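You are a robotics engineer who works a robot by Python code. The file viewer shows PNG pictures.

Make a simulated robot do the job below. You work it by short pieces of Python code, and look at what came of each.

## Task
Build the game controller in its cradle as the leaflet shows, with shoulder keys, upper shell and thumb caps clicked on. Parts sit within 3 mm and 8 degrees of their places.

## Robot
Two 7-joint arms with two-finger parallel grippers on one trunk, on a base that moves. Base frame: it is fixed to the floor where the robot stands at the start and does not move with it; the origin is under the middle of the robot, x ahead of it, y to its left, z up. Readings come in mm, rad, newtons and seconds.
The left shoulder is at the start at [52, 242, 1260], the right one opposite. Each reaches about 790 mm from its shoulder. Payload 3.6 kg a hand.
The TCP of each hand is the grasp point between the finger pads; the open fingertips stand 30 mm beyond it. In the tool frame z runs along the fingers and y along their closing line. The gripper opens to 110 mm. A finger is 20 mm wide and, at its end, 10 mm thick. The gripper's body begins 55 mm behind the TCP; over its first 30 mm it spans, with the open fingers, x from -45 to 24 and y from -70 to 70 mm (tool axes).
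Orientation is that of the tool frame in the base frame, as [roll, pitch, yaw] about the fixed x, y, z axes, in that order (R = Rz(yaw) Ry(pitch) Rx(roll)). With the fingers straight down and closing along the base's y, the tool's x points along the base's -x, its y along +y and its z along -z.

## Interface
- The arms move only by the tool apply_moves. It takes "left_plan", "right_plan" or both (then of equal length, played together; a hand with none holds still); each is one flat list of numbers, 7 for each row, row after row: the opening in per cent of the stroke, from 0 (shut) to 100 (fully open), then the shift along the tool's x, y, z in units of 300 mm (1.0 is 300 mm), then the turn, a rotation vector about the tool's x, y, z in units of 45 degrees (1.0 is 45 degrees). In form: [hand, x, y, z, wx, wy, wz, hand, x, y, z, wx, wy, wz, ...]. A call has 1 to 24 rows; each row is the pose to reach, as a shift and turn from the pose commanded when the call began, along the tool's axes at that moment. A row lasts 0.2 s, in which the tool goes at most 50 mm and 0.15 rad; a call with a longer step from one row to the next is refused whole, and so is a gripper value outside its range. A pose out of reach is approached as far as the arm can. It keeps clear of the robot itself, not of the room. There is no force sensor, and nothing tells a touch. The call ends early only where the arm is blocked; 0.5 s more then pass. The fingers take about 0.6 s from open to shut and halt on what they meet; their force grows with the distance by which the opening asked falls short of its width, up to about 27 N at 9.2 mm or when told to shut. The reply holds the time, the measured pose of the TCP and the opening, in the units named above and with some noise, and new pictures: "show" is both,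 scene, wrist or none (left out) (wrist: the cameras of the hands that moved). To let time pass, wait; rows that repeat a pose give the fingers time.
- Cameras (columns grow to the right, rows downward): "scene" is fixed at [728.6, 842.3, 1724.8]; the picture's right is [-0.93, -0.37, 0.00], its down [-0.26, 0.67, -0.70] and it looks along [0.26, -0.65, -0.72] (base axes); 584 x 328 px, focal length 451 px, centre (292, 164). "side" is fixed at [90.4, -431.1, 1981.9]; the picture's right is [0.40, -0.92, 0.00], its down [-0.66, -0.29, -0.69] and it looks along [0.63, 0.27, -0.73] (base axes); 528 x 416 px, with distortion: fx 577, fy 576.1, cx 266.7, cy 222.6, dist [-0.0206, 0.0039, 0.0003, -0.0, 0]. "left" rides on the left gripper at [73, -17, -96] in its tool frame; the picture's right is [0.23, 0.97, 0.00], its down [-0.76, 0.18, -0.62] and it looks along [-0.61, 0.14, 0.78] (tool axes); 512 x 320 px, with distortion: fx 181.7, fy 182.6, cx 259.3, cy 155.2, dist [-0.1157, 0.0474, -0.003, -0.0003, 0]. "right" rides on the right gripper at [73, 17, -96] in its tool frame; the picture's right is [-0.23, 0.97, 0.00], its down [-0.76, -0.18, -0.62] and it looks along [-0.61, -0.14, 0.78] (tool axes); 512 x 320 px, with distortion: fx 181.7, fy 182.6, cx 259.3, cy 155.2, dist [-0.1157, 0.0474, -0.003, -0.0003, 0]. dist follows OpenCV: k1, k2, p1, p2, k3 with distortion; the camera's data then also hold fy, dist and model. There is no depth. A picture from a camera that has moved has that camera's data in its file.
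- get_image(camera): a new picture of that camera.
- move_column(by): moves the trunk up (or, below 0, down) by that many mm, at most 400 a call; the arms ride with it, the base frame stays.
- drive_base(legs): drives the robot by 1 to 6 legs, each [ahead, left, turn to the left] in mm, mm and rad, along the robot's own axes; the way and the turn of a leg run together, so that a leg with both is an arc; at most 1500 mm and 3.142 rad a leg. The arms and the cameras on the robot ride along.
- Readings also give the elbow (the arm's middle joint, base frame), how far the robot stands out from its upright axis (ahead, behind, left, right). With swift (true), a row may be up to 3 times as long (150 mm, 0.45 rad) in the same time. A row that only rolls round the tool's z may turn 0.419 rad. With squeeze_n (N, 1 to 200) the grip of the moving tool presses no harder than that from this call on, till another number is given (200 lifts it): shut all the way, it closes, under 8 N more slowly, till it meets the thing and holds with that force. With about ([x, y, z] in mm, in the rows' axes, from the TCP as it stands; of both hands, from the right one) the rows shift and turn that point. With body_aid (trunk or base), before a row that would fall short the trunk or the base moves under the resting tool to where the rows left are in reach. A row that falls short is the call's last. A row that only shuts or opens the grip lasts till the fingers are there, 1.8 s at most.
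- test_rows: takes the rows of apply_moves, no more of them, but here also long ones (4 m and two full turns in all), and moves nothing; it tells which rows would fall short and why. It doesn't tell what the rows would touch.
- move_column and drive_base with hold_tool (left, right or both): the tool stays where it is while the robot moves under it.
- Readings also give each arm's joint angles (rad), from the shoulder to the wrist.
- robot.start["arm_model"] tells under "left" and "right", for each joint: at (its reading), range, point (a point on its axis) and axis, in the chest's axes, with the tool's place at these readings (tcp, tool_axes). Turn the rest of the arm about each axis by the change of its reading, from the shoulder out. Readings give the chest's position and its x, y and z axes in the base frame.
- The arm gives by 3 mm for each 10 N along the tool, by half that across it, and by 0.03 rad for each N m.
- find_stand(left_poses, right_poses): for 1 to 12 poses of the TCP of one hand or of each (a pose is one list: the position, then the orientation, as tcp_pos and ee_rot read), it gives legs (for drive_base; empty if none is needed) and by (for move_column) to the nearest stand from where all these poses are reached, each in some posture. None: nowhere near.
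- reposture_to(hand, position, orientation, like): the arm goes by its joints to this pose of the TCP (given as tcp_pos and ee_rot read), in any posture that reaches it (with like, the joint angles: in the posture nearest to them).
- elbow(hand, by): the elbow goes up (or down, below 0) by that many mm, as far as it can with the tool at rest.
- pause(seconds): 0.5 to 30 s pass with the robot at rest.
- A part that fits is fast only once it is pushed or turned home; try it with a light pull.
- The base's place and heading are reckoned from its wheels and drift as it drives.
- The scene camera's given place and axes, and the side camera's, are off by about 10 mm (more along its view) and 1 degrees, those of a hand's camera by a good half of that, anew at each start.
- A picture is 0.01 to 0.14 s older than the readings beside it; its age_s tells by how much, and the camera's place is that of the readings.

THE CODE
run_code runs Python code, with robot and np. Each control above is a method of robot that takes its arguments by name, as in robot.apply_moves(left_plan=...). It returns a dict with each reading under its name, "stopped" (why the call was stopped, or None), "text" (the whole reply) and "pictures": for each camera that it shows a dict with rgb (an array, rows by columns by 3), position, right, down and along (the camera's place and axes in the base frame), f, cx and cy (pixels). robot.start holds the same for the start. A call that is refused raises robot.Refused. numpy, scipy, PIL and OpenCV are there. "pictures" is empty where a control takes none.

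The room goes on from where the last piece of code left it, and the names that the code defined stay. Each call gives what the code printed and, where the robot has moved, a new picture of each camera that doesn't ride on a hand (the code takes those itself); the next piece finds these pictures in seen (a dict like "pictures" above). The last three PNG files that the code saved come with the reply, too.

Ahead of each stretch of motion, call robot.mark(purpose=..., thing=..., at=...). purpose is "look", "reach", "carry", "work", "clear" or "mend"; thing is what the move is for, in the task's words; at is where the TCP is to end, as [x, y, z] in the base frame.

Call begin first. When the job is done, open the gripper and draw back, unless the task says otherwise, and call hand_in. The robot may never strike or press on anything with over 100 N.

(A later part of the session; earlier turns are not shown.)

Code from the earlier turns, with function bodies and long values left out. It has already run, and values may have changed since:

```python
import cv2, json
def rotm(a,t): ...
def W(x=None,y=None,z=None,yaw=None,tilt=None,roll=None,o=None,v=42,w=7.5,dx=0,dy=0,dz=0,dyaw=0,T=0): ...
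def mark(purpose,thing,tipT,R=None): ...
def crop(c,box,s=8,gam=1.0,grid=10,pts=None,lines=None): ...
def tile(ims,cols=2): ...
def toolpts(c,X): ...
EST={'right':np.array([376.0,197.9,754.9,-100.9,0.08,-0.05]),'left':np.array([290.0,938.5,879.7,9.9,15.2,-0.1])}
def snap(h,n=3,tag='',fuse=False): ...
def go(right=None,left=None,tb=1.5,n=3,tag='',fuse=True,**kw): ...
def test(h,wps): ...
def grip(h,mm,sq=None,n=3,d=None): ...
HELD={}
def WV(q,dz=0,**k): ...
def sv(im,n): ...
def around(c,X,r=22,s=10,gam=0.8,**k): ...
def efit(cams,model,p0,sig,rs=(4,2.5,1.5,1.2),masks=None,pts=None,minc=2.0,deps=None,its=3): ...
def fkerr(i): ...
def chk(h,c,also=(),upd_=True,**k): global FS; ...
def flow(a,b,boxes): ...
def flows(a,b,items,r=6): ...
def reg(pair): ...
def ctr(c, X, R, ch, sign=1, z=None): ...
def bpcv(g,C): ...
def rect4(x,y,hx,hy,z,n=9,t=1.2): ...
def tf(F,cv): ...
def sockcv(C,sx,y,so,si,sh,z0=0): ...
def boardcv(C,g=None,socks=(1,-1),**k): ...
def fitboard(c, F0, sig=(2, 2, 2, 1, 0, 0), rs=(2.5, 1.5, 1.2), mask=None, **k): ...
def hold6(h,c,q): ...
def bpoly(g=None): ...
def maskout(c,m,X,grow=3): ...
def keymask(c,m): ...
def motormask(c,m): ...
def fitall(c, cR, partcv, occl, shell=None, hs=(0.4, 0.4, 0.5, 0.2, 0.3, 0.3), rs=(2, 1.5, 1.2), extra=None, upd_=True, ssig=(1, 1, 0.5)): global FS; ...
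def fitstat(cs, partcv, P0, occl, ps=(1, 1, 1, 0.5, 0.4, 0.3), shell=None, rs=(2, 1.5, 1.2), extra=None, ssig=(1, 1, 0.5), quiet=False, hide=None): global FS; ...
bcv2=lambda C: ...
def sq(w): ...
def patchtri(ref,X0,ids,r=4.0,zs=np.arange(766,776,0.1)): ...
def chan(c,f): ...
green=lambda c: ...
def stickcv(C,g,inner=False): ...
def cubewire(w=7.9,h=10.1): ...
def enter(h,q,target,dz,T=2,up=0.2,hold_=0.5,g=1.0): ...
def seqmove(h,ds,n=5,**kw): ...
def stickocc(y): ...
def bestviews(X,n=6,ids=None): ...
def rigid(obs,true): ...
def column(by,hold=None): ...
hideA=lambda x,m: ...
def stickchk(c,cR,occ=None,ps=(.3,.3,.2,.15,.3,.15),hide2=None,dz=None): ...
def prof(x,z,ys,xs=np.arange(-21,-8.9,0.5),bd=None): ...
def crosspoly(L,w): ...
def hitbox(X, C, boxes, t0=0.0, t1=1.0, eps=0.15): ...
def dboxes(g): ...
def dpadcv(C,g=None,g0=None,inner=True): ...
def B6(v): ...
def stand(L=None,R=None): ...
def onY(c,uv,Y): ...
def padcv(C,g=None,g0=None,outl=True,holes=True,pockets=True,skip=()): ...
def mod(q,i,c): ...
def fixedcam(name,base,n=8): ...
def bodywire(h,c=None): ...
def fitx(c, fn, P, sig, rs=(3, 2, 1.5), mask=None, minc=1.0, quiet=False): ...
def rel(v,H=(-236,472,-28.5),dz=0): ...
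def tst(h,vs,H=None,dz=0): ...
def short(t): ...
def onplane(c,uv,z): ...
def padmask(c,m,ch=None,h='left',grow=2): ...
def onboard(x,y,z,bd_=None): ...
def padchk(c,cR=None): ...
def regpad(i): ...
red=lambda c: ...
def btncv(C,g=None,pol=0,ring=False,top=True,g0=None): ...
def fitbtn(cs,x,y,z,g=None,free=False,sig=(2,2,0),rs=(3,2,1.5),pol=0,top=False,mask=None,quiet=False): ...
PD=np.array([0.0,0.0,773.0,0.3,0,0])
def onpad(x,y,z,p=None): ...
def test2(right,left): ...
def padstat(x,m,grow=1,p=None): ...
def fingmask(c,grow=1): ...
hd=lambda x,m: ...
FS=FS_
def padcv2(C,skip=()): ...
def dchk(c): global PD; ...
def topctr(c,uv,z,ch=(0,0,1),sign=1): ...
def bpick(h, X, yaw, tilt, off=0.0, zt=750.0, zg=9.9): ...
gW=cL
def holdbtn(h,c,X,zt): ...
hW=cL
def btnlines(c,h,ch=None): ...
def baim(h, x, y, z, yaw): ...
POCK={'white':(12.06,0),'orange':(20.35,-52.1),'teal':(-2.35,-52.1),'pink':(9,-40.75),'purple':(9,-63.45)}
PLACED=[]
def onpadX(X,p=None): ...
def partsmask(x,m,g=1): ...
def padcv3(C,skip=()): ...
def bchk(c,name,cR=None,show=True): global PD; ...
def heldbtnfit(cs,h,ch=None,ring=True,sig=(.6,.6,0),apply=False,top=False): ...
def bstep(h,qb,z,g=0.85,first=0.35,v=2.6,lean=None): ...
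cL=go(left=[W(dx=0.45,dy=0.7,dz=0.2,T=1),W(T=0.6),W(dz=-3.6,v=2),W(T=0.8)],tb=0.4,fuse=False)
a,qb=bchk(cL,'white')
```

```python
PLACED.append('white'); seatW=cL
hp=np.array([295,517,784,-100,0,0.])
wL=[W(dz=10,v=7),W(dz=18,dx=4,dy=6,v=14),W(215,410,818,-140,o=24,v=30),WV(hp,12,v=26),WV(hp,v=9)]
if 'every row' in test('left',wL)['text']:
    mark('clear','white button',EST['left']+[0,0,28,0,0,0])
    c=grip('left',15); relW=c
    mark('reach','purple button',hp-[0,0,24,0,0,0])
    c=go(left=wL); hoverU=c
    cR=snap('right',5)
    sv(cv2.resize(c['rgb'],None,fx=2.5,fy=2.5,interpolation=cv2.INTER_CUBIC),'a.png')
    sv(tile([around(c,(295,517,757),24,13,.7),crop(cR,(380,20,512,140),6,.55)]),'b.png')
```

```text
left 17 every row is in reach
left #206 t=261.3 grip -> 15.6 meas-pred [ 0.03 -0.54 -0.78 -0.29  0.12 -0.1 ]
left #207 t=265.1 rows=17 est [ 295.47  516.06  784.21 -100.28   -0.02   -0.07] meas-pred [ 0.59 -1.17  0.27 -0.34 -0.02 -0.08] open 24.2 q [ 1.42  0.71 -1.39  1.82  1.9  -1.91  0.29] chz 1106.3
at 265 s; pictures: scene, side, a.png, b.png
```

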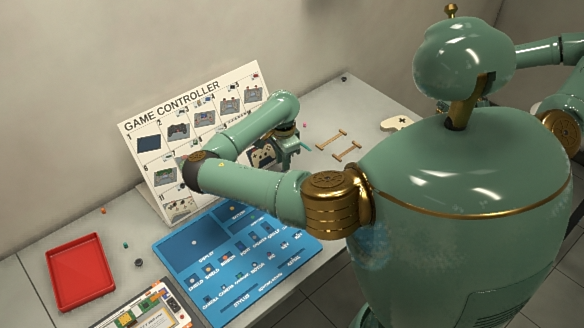

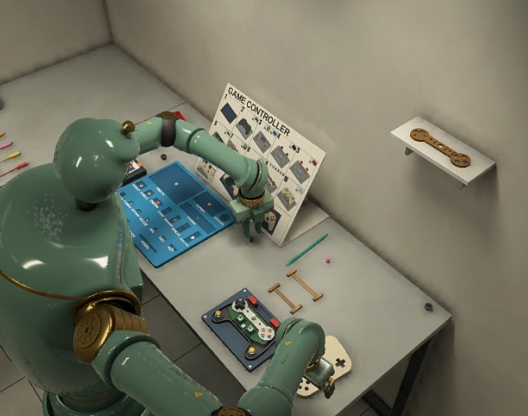

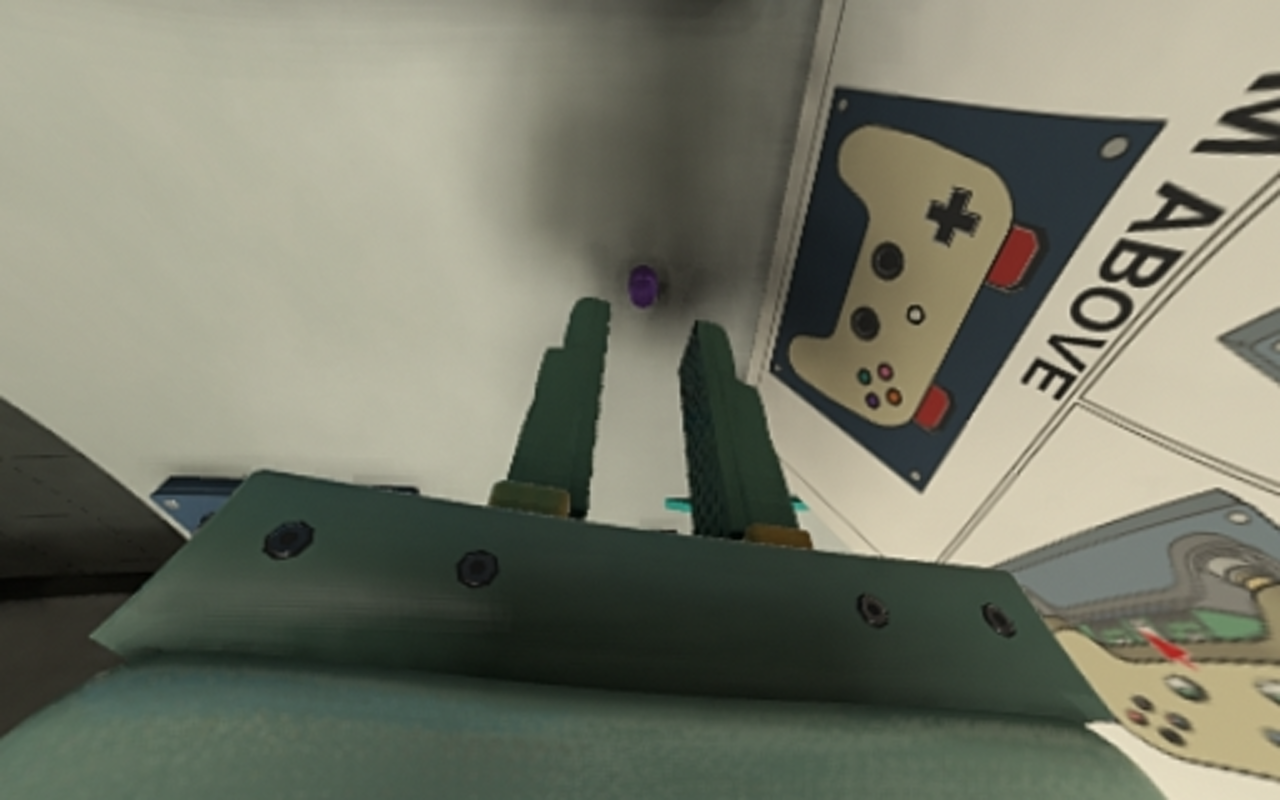

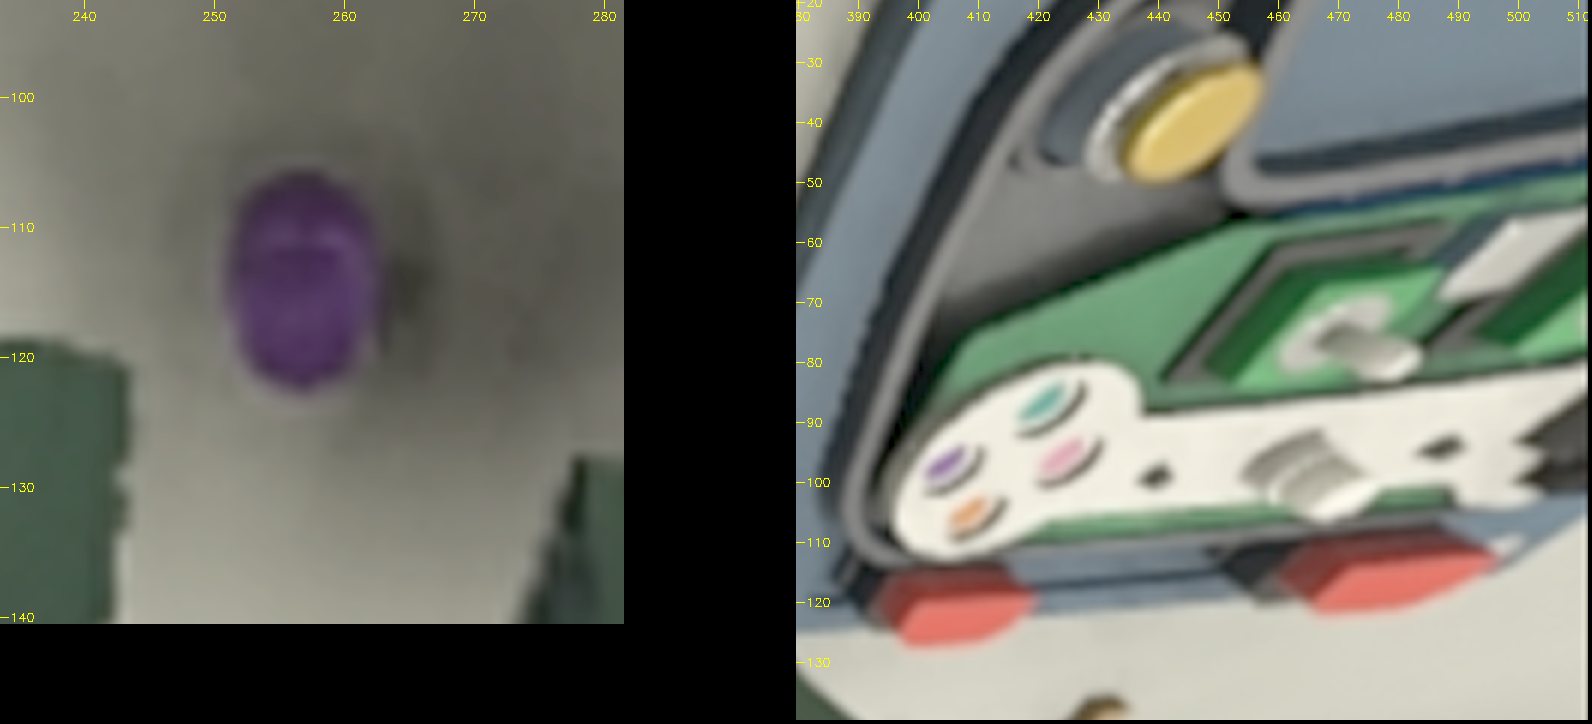

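```python
gch=lambda c:chan(c,lambda R,G,B:G*1.5)
qu=fitbtn([gch(hoverU)],295,517,750.3,sig=(4,4,0),rs=(3.5,2,1.5)); 
pu=bpick('left',qu,-100,0,off=-2,zt=750.3); print(pu)
c=go(left=[WV(pu,12,v=8),WV(pu,2,v=6),WV(pu,v=2.5),W(T=.7)],tb=1); lowU=c
qu2=fitbtn([gch(c)],*qu[:3],sig=(2,2,0),rs=(2.5,2,1.5),mask=[fingmask(c,0)]); L=efit.lines[0]
print('in tool',c['R'].T@(qu2[:3]-c['p'])-[0,0,30],fkerr(c['id']))
sv(around(c,qu2[:3]+[0,0,8],24,16,.7,lines=L),'a.png')
```

```text
btn [293.6  520.38 750.3    5.12   8.6    4.24  15.1 ] sd [0.07 0.1  0.   0.   0.   0.   0.  ] n=43 med=0.20px
[ 293.89  518.29  760.2  -100.      0.      0.  ]
left #209 t=266.6 rows=6 est [293.8  518.66 760.37 -99.96  -0.02  -0.07] meas-pred [-0.2   0.81  0.37  0.09 -0.04 -0.16] open 24.2 q [ 1.37  0.71 -1.39  1.8   1.82 -1.87  0.26] chz 1106.3
btn [294.46 520.02 750.3    5.12   8.6    4.24  15.1 ] sd [0.07 0.09 0.   0.   0.   0.   0.  ] n=42 med=0.30px
in tool [ 1.45  0.43 10.07] [-0.33  0.56  0.03  0.11 -0.1  -0.09]
at 267 s; pictures: scene, side, a.png
```

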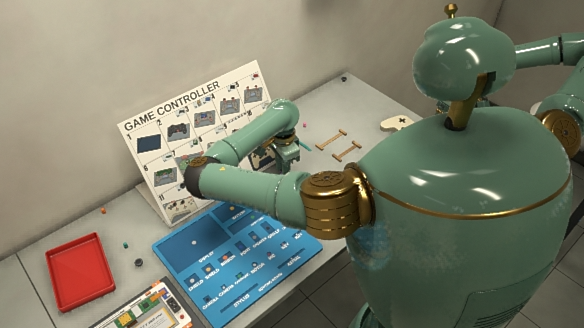

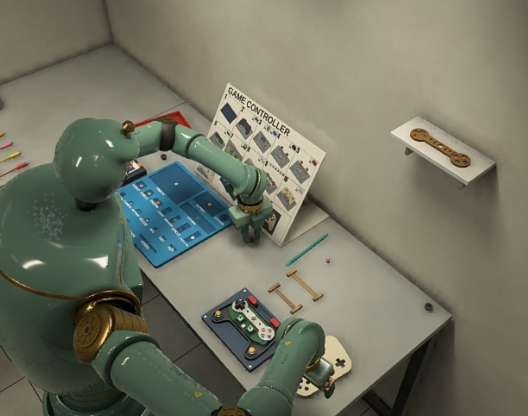

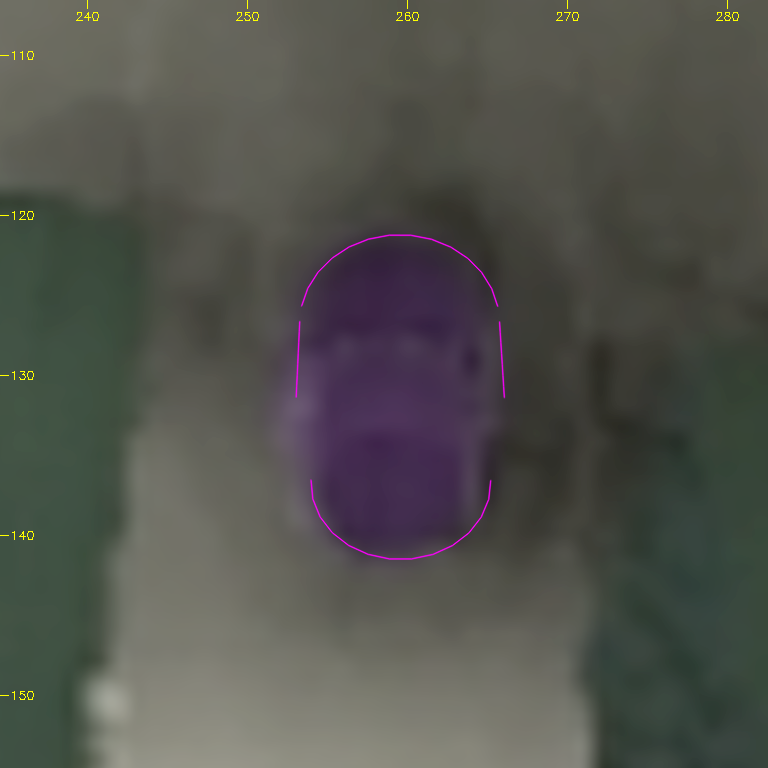

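```python
def holdbtn(h,c,X,zt):
    o=c['R'].T@(np.array([X[0],X[1],zt])-c['p']); R=c['R'].T; o[1]={'left':-0.35,'right':-0.25}[h]; HELD[h]=(o,R); print('held',o-[0,0,30])
holdbtn('left',lowU,qu2,750.3)
c=grip('left',0); gU=c
bmg=lambda c:chan(c,lambda R,G,B:110*(B+3)/(G+3))
heldbtnfit(c,'left',ch=gch); q=heldbtnfit(c,'left',ch=bmg,ring=False)
sv(tile([crop(c,(240,112,278,150),22,.55,lines=btnlines(c,'left')),crop(c,(240,112,278,150),22,.55)]),'a.png')
```

```text
held [ 1.45 -0.35 10.07]
left #210 t=267.8 grip -> 7.6 meas-pred [0.14 0.63 0.47 0.05 0.09 0.02]
   held shift [-0.32  0.02  0.  ] sd [0.13 0.34 0.  ] n=16 med=0.33px -> [ 1.13 -0.33 10.07]
   held shift [-1.12 -0.32  0.  ] sd [0.14 0.23 0.  ] n=10 med=0.18px -> [ 0.34 -0.67 10.07]
at 268 s; pictures: scene, side, a.png
```

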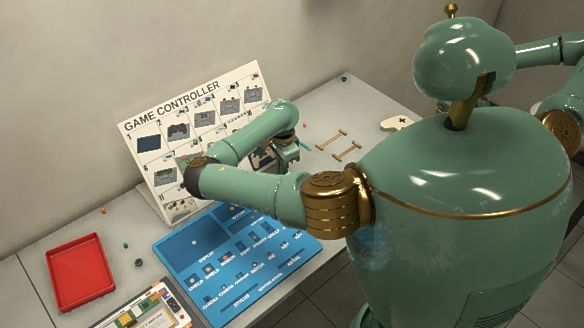

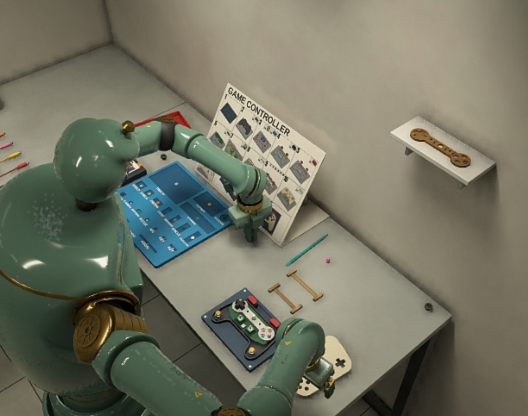

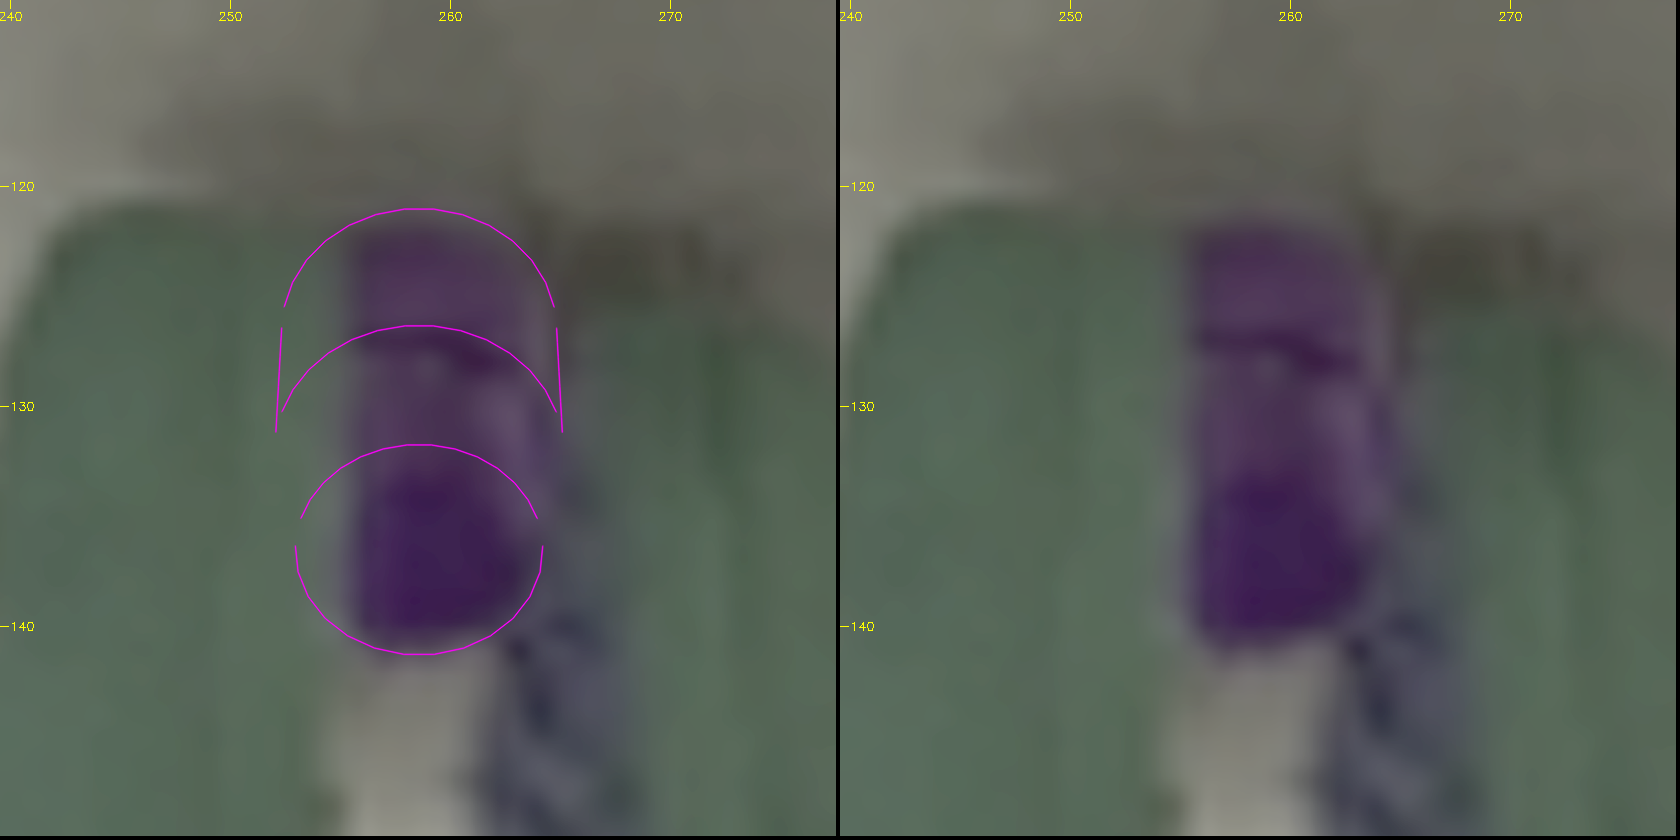

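```python
HELD['left']=(np.array([1.25,-0.35,40.07]),HELD['left'][1]); PD[:4]=[-0.1,-0.1,773.1,-0.15]
ERR={'left':np.array([0,-0.6,-1.4]),'right':np.array([0.9,0,-1.1])}
v=baim('left',*(onpad(*POCK['purple'],781.3)-ERR['left']),-100); print(v)
mark('carry','purple button',v-[0,0,6,0,0,0])
wL=[W(dz=12,v=8),W(dx=-14,dy=-20,dz=34,v=22),W(v[0]+30,v[1]+45,826,v[3],v=40),WV(v,20,v=26),WV(v,4,v=10),WV(v,v=3),W(T=.6)]
c=go(left=wL,tb=1.3); cR=snap('right',5)
heldbtnfit(c,'left',ch=gch,ring=False); a,qb=bchk(c,'purple',cR)
```

```text
[ 125.58  231.56  792.77 -100.     -0.02   -0.07]
left #211 t=271.6 rows=17 est [125.74 231.46 792.38 -99.95   0.03  -0.07] meas-pred [ 0.24 -0.14 -0.59  0.08  0.08  0.01] open 7.6 q [ 1.51 -0.23 -1.54  1.28  1.89 -1.92  0.72] chz 1107.1
   held shift [-0.35 -0.95  0.  ] sd [0.14 0.1  0.  ] n=13 med=0.10px -> [ 0.9  -1.3  10.07]
err [ 0.86 -0.28 -1.9   0.13 -0.03  0.04] shell [ 8.75 -0.5 ] -0.15 part in shell [ -0.34  -0.58 773.06   0.07   0.5    0.12] n=553 med=0.14px
   pad in shell [ -0.15   0.06 773.09  -0.12] n=186 med=0.14px
   purple off pocket [  1.12   0.44 780.41] lean [-0.04  0.03] fk [-0.5  -0.37 -0.69]
at 272 s; pictures: scene, side, a.png
```

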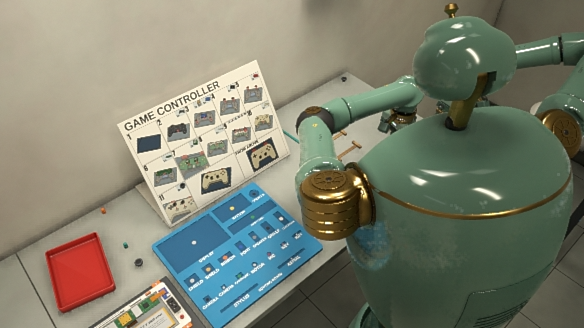

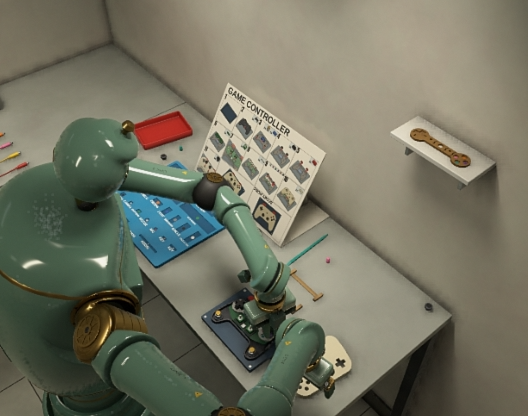

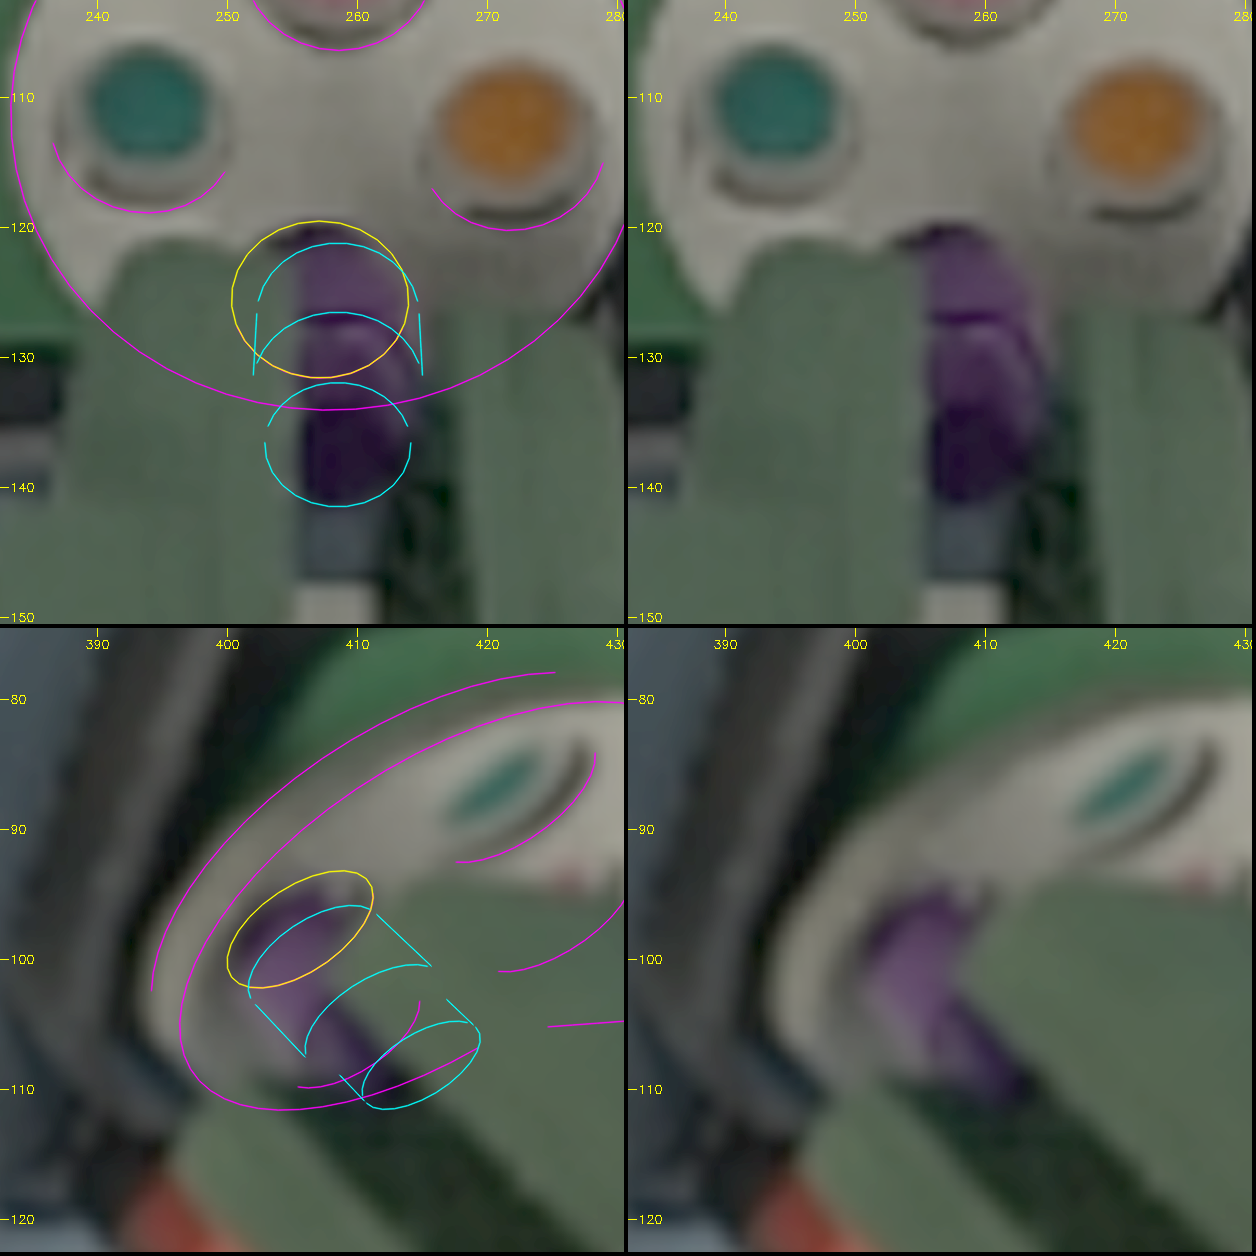

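```python
c=bstep('left',qb,778.9,g=0.8); a,qb=bchk(c,'purple',cR)
```

```text
left #213 t=272.4 rows=3 est [124.84 231.11 790.87 -99.95   0.03  -0.07] meas-pred [ 1.17 -0.67 -0.02  0.04 -0.01  0.05] open 7.6 q [ 1.5  -0.23 -1.54  1.28  1.89 -1.92  0.72] chz 1107.1
err [ 0.95 -0.73 -1.68  0.08 -0.04  0.02] shell [ 8.78 -0.54] -0.2 part in shell [ -0.44  -0.45 773.09   0.08   0.56   0.12] n=532 med=0.14px
   pad in shell [ -0.19   0.04 773.12  -0.08] n=181 med=0.14px
   purple off pocket [  0.34  -0.3  779.13] lean [-0.02  0.02] fk [-0.64 -0.2  -0.27]
at 272 s; pictures: scene, side, a.png
```

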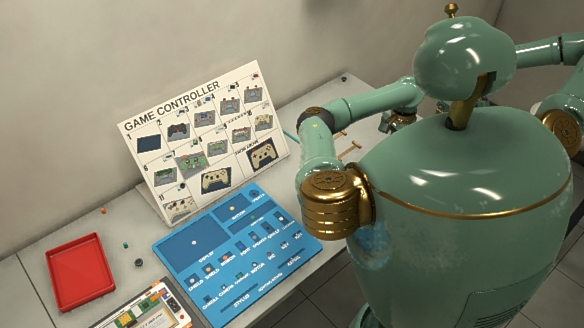

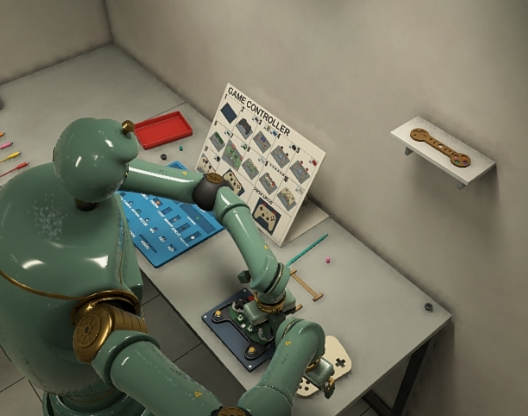

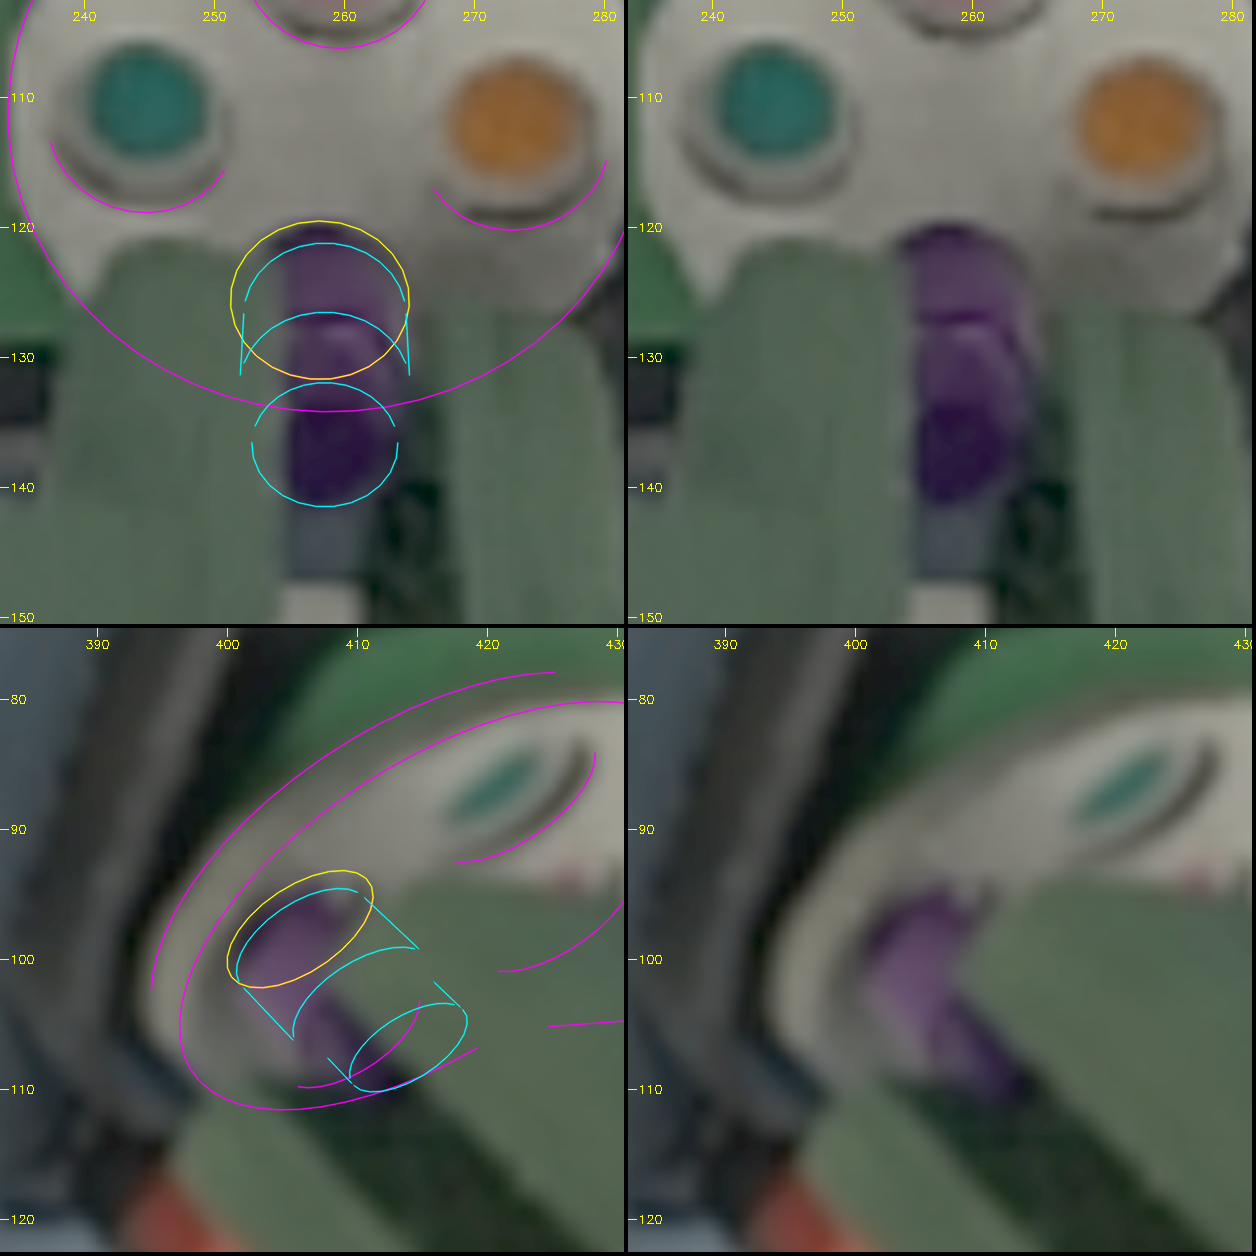

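```python
c=go(left=[W(dx=-0.28,dy=0.28,dz=-0.2,T=1),W(dz=-3.9,v=2),W(T=0.8)],tb=0.4,fuse=False); cR=snap('right',5); a,qb=bchk(c,'purple',cR)
```

```text
left #214 t=273.5 rows=5 est [124.56 231.39 786.77 -99.95   0.03  -0.07] meas-pred [ 0.18 -0.02  0.36  0.07 -0.    0.04] open 7.6 q [ 1.5  -0.23 -1.54  1.28  1.88 -1.92  0.71] chz 1107.2
err [ 0.26 -0.42 -1.03  0.12  0.04  0.15] shell [ 8.79 -0.63] -0.26 part in shell [ -0.4   -0.58 773.09  -0.17   0.54   0.18] n=560 med=0.15px
   pad in shell [ -0.13  -0.14 773.03  -0.64] n=162 med=0.13px
   purple off pocket [ -0.     0.65 775.67] lean [-0.14  0.12] fk [-0.95 -0.07  0.46]
at 274 s; pictures: scene, side, a.png
```

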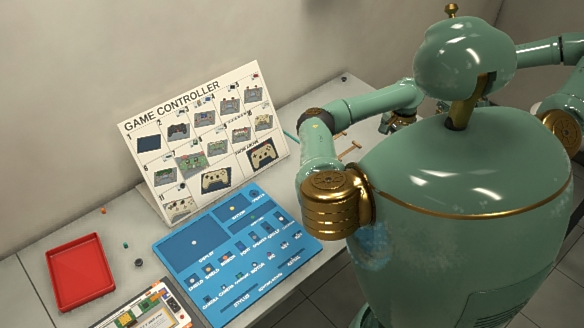

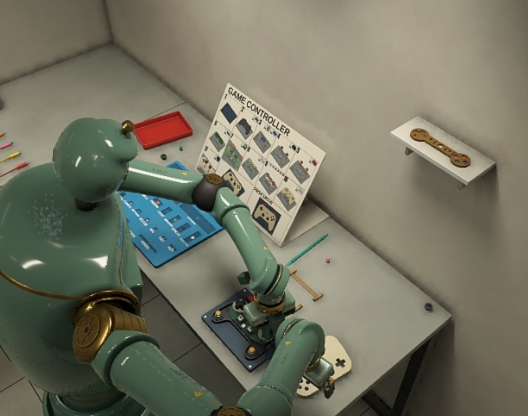

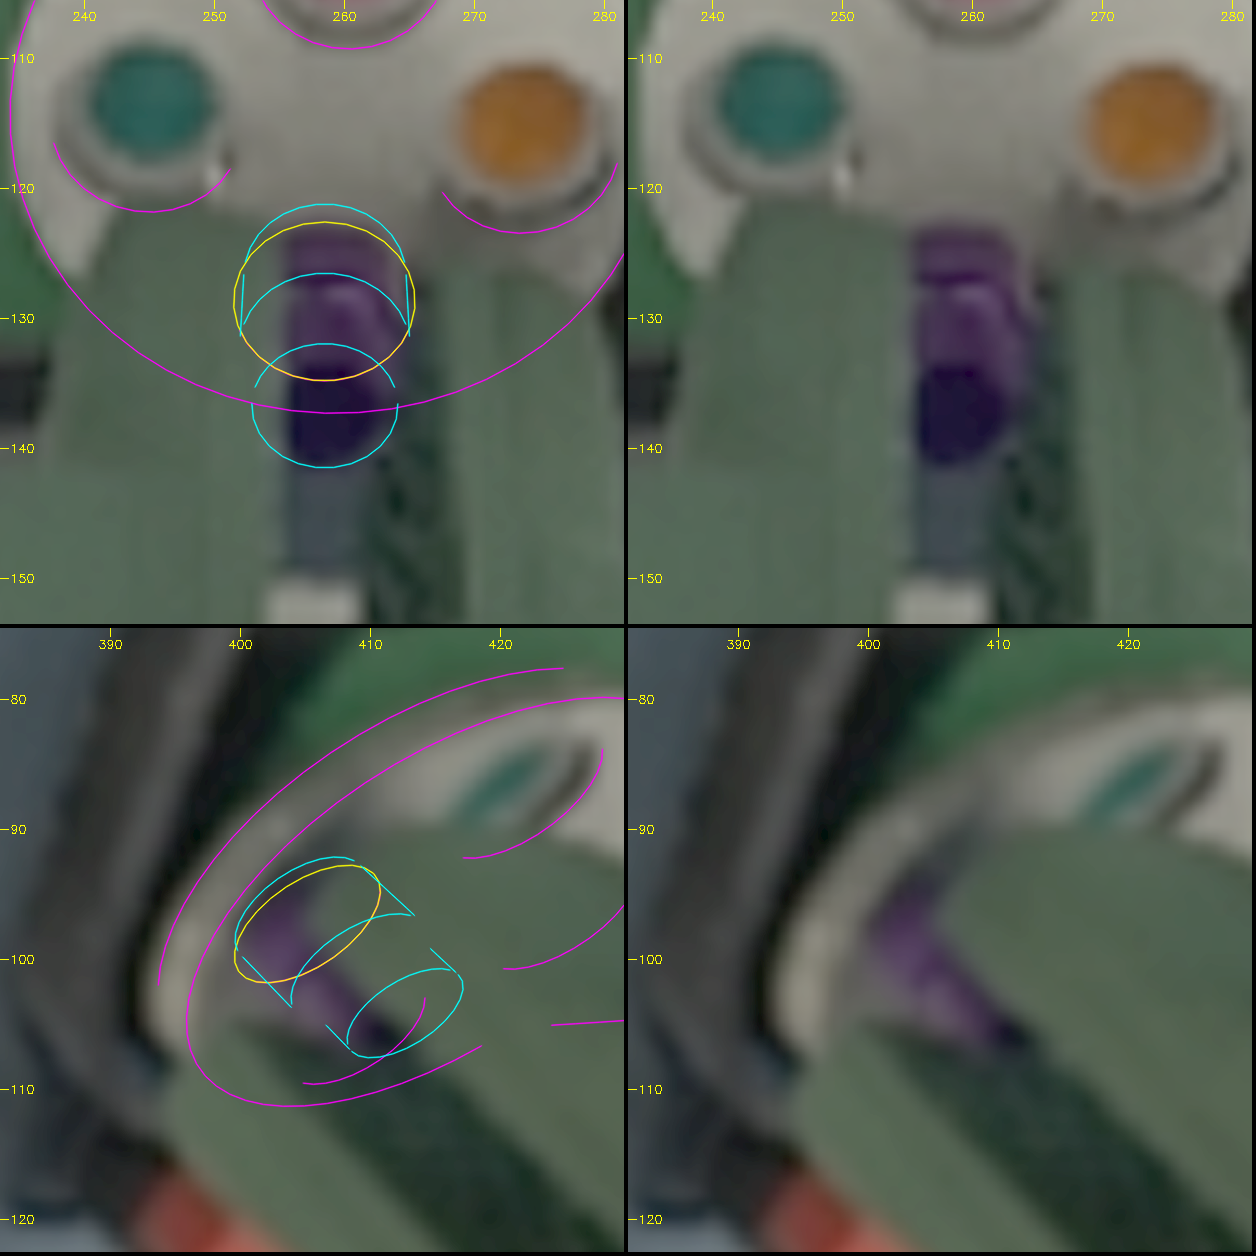

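```python
PLACED.append('purple'); PD[3]=-0.5; seatU=c
for t in(10,15,20):
    hp=np.array([411-5,326+4,785,-42,t,0.])
    wL=[W(dz=10,v=7),W(dz=14,dx=10,dy=2,v=14),W(280,290,812,-62,t*.7,o=24,v=32),WV(hp,10,v=26),WV(hp,v=9)]
    r=test('left',wL+[W(411,326,760)])['text']
    if 'every row' in r: break
print(t)
if 'every row' in r:
    mark('clear','purple button',EST['left']+[0,0,28,0,0,0])
    c=grip('left',15); relU=c
    mark('reach','pink button',hp-[0,0,24,0,0,0])
    c=go(left=wL); hoverK=c
    cR=snap('right',5)
    sv(cv2.resize(c['rgb'],None,fx=2.5,fy=2.5,interpolation=cv2.INTER_CUBIC),'a.png')
    sv(tile([around(c,(411,326,757),24,13,.7),crop(cR,(380,20,512,140),6,.55)]),'b.png')
```

```text
left 17 every row is in reach
10
left #216 t=274.2 grip -> 14.5 meas-pred [-0.47 -0.1  -0.76  0.   -0.02 -0.05]
left #217 t=277.8 rows=16 est [406.93 329.54 784.83 -42.14   9.98   0.22] meas-pred [ 1.2  -0.6  -0.22 -0.17 -0.02  0.28] open 23.6 q [ 1.54  0.07 -1.4   0.86  1.68 -1.62  0.86] chz 1107.1
at 278 s; pictures: scene, side, a.png, b.png
```

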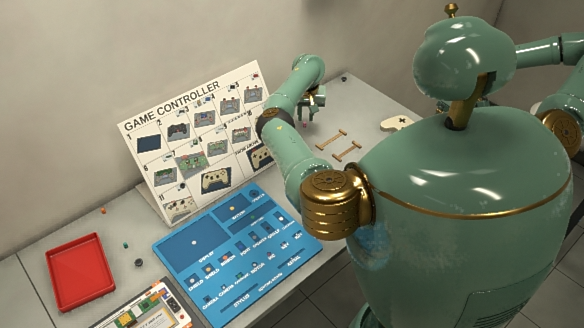

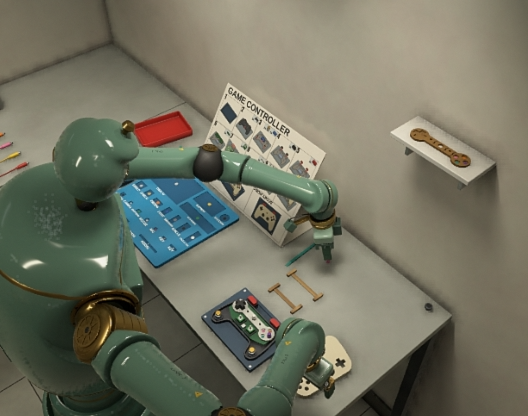

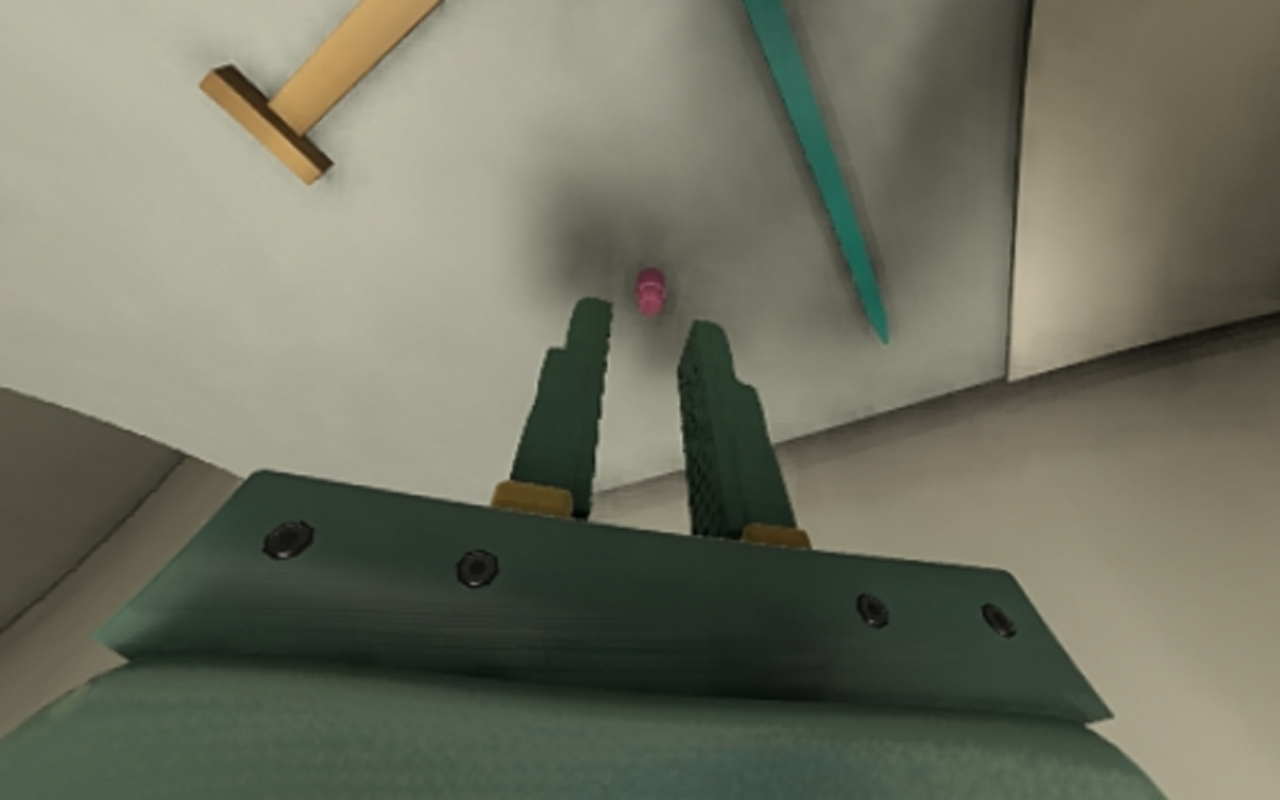

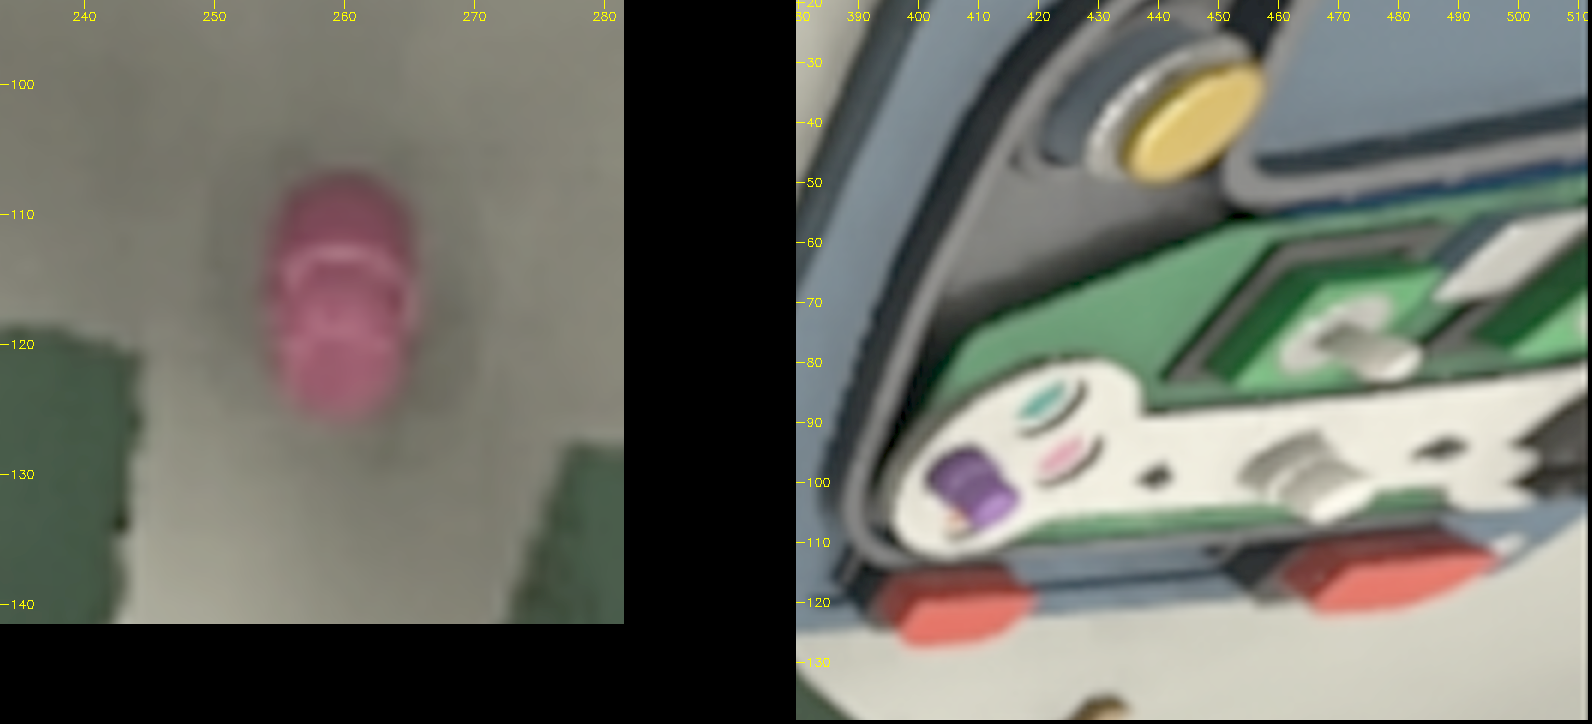

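```python
qk=fitbtn([gch(hoverK)],411,326,750.2,sig=(4,4,0),rs=(3.5,2,1.5)); 
pu=bpick('left',qk,-42,10,off=-1.5,zt=750.2); print(pu)
c=go(left=[WV(pu,12,v=8),WV(pu,2,v=6),WV(pu,v=2.5),W(T=.7)],tb=1); lowK=c
qk2=fitbtn([gch(c)],*qk[:3],sig=(2,2,0),rs=(2.5,2,1.5),mask=[fingmask(c,0)]); L=efit.lines[0]
print('in tool',c['R'].T@(qk2[:3]-c['p'])-[0,0,30],fkerr(c['id']))
sv(around(c,qk2[:3]+[0,0,8],24,16,.7,lines=L),'a.png')
```

```text
btn [408.99 328.18 750.2    5.12   8.6    4.24  15.1 ] sd [0.1  0.08 0.   0.   0.   0.   0.  ] n=48 med=0.26px
[410.87 327.37 760.36 -42.    10.     0.  ]
left #219 t=279.2 rows=6 est [410.34 327.01 760.77 -42.05  10.03  -0.04] meas-pred [-1.2  -0.8   0.91 -0.1   0.07 -0.08] open 23.6 q [ 1.5   0.03 -1.39  0.76  1.64 -1.55  0.78] chz 1107.1
btn [410.31 328.32 750.2    5.12   8.6    4.24  15.1 ] sd [0.09 0.07 0.   0.   0.   0.   0.  ] n=60 med=0.23px
in tool [ 2.72  0.96 10.25] [-1.65 -1.18  0.24 -0.15 -0.03 -0.11]
at 279 s; pictures: scene, side, a.png
```

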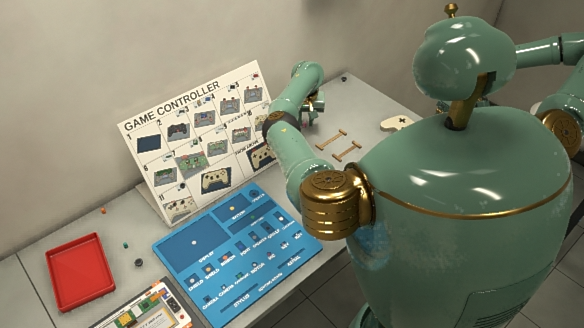

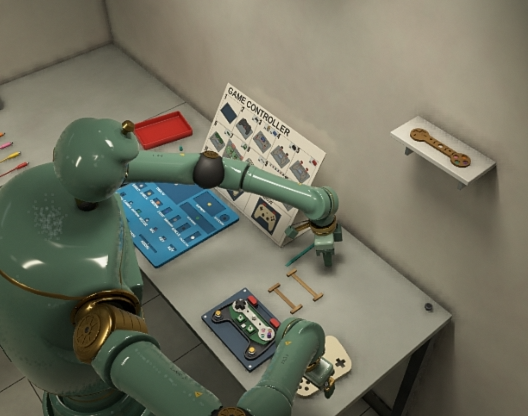

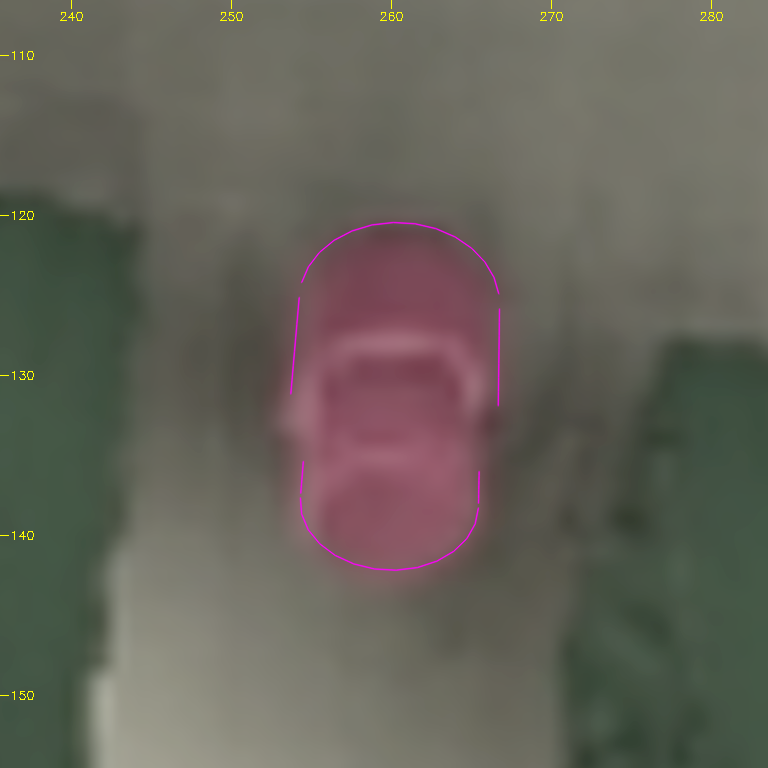

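```python
rmg=lambda c:chan(c,lambda R,G,B:60+2*(R-G))
qk3=fitbtn([rmg(lowK)],*qk2[:3],sig=(2,2,0),rs=(2,1.5),mask=[fingmask(lowK,0)]); print('in tool',lowK['R'].T@(qk3[:3]-lowK['p'])-[0,0,30])
holdbtn('left',lowK,(qk2+qk3)/2,750.2)
c=grip('left',0,d=[0.65,0.7,0]); gK=c
heldbtnfit(c,'left',ch=gch,ring=False); q=heldbtnfit(c,'left',ch=rmg,ring=False)
sv(tile([crop(c,(240,112,278,150),22,.55,lines=btnlines(c,'left')),crop(lowK,(240,112,278,150),22,.55)]),'a.png')
```

```text
btn [410.74 327.9  750.2    5.12   8.6    4.24  15.1 ] sd [0.08 0.06 0.   0.   0.   0.   0.  ] n=60 med=0.16px
in tool [ 2.13  0.93 10.36]
held [ 2.43 -0.35 10.3 ]
left #220 t=280.3 grip -> 7.6 meas-pred [-0.18 -0.44  0.31 -0.05 -0.06 -0.14]
   held shift [ 0.61 -0.4   0.  ] sd [0.1  0.15 0.  ] n=14 med=0.19px -> [ 3.03 -0.75 10.3 ]
   held shift [ 0.19 -0.29  0.  ] sd [0.08 0.14 0.  ] n=14 med=0.05px -> [ 2.62 -0.64 10.3 ]
at 280 s; pictures: scene, side, a.png
```

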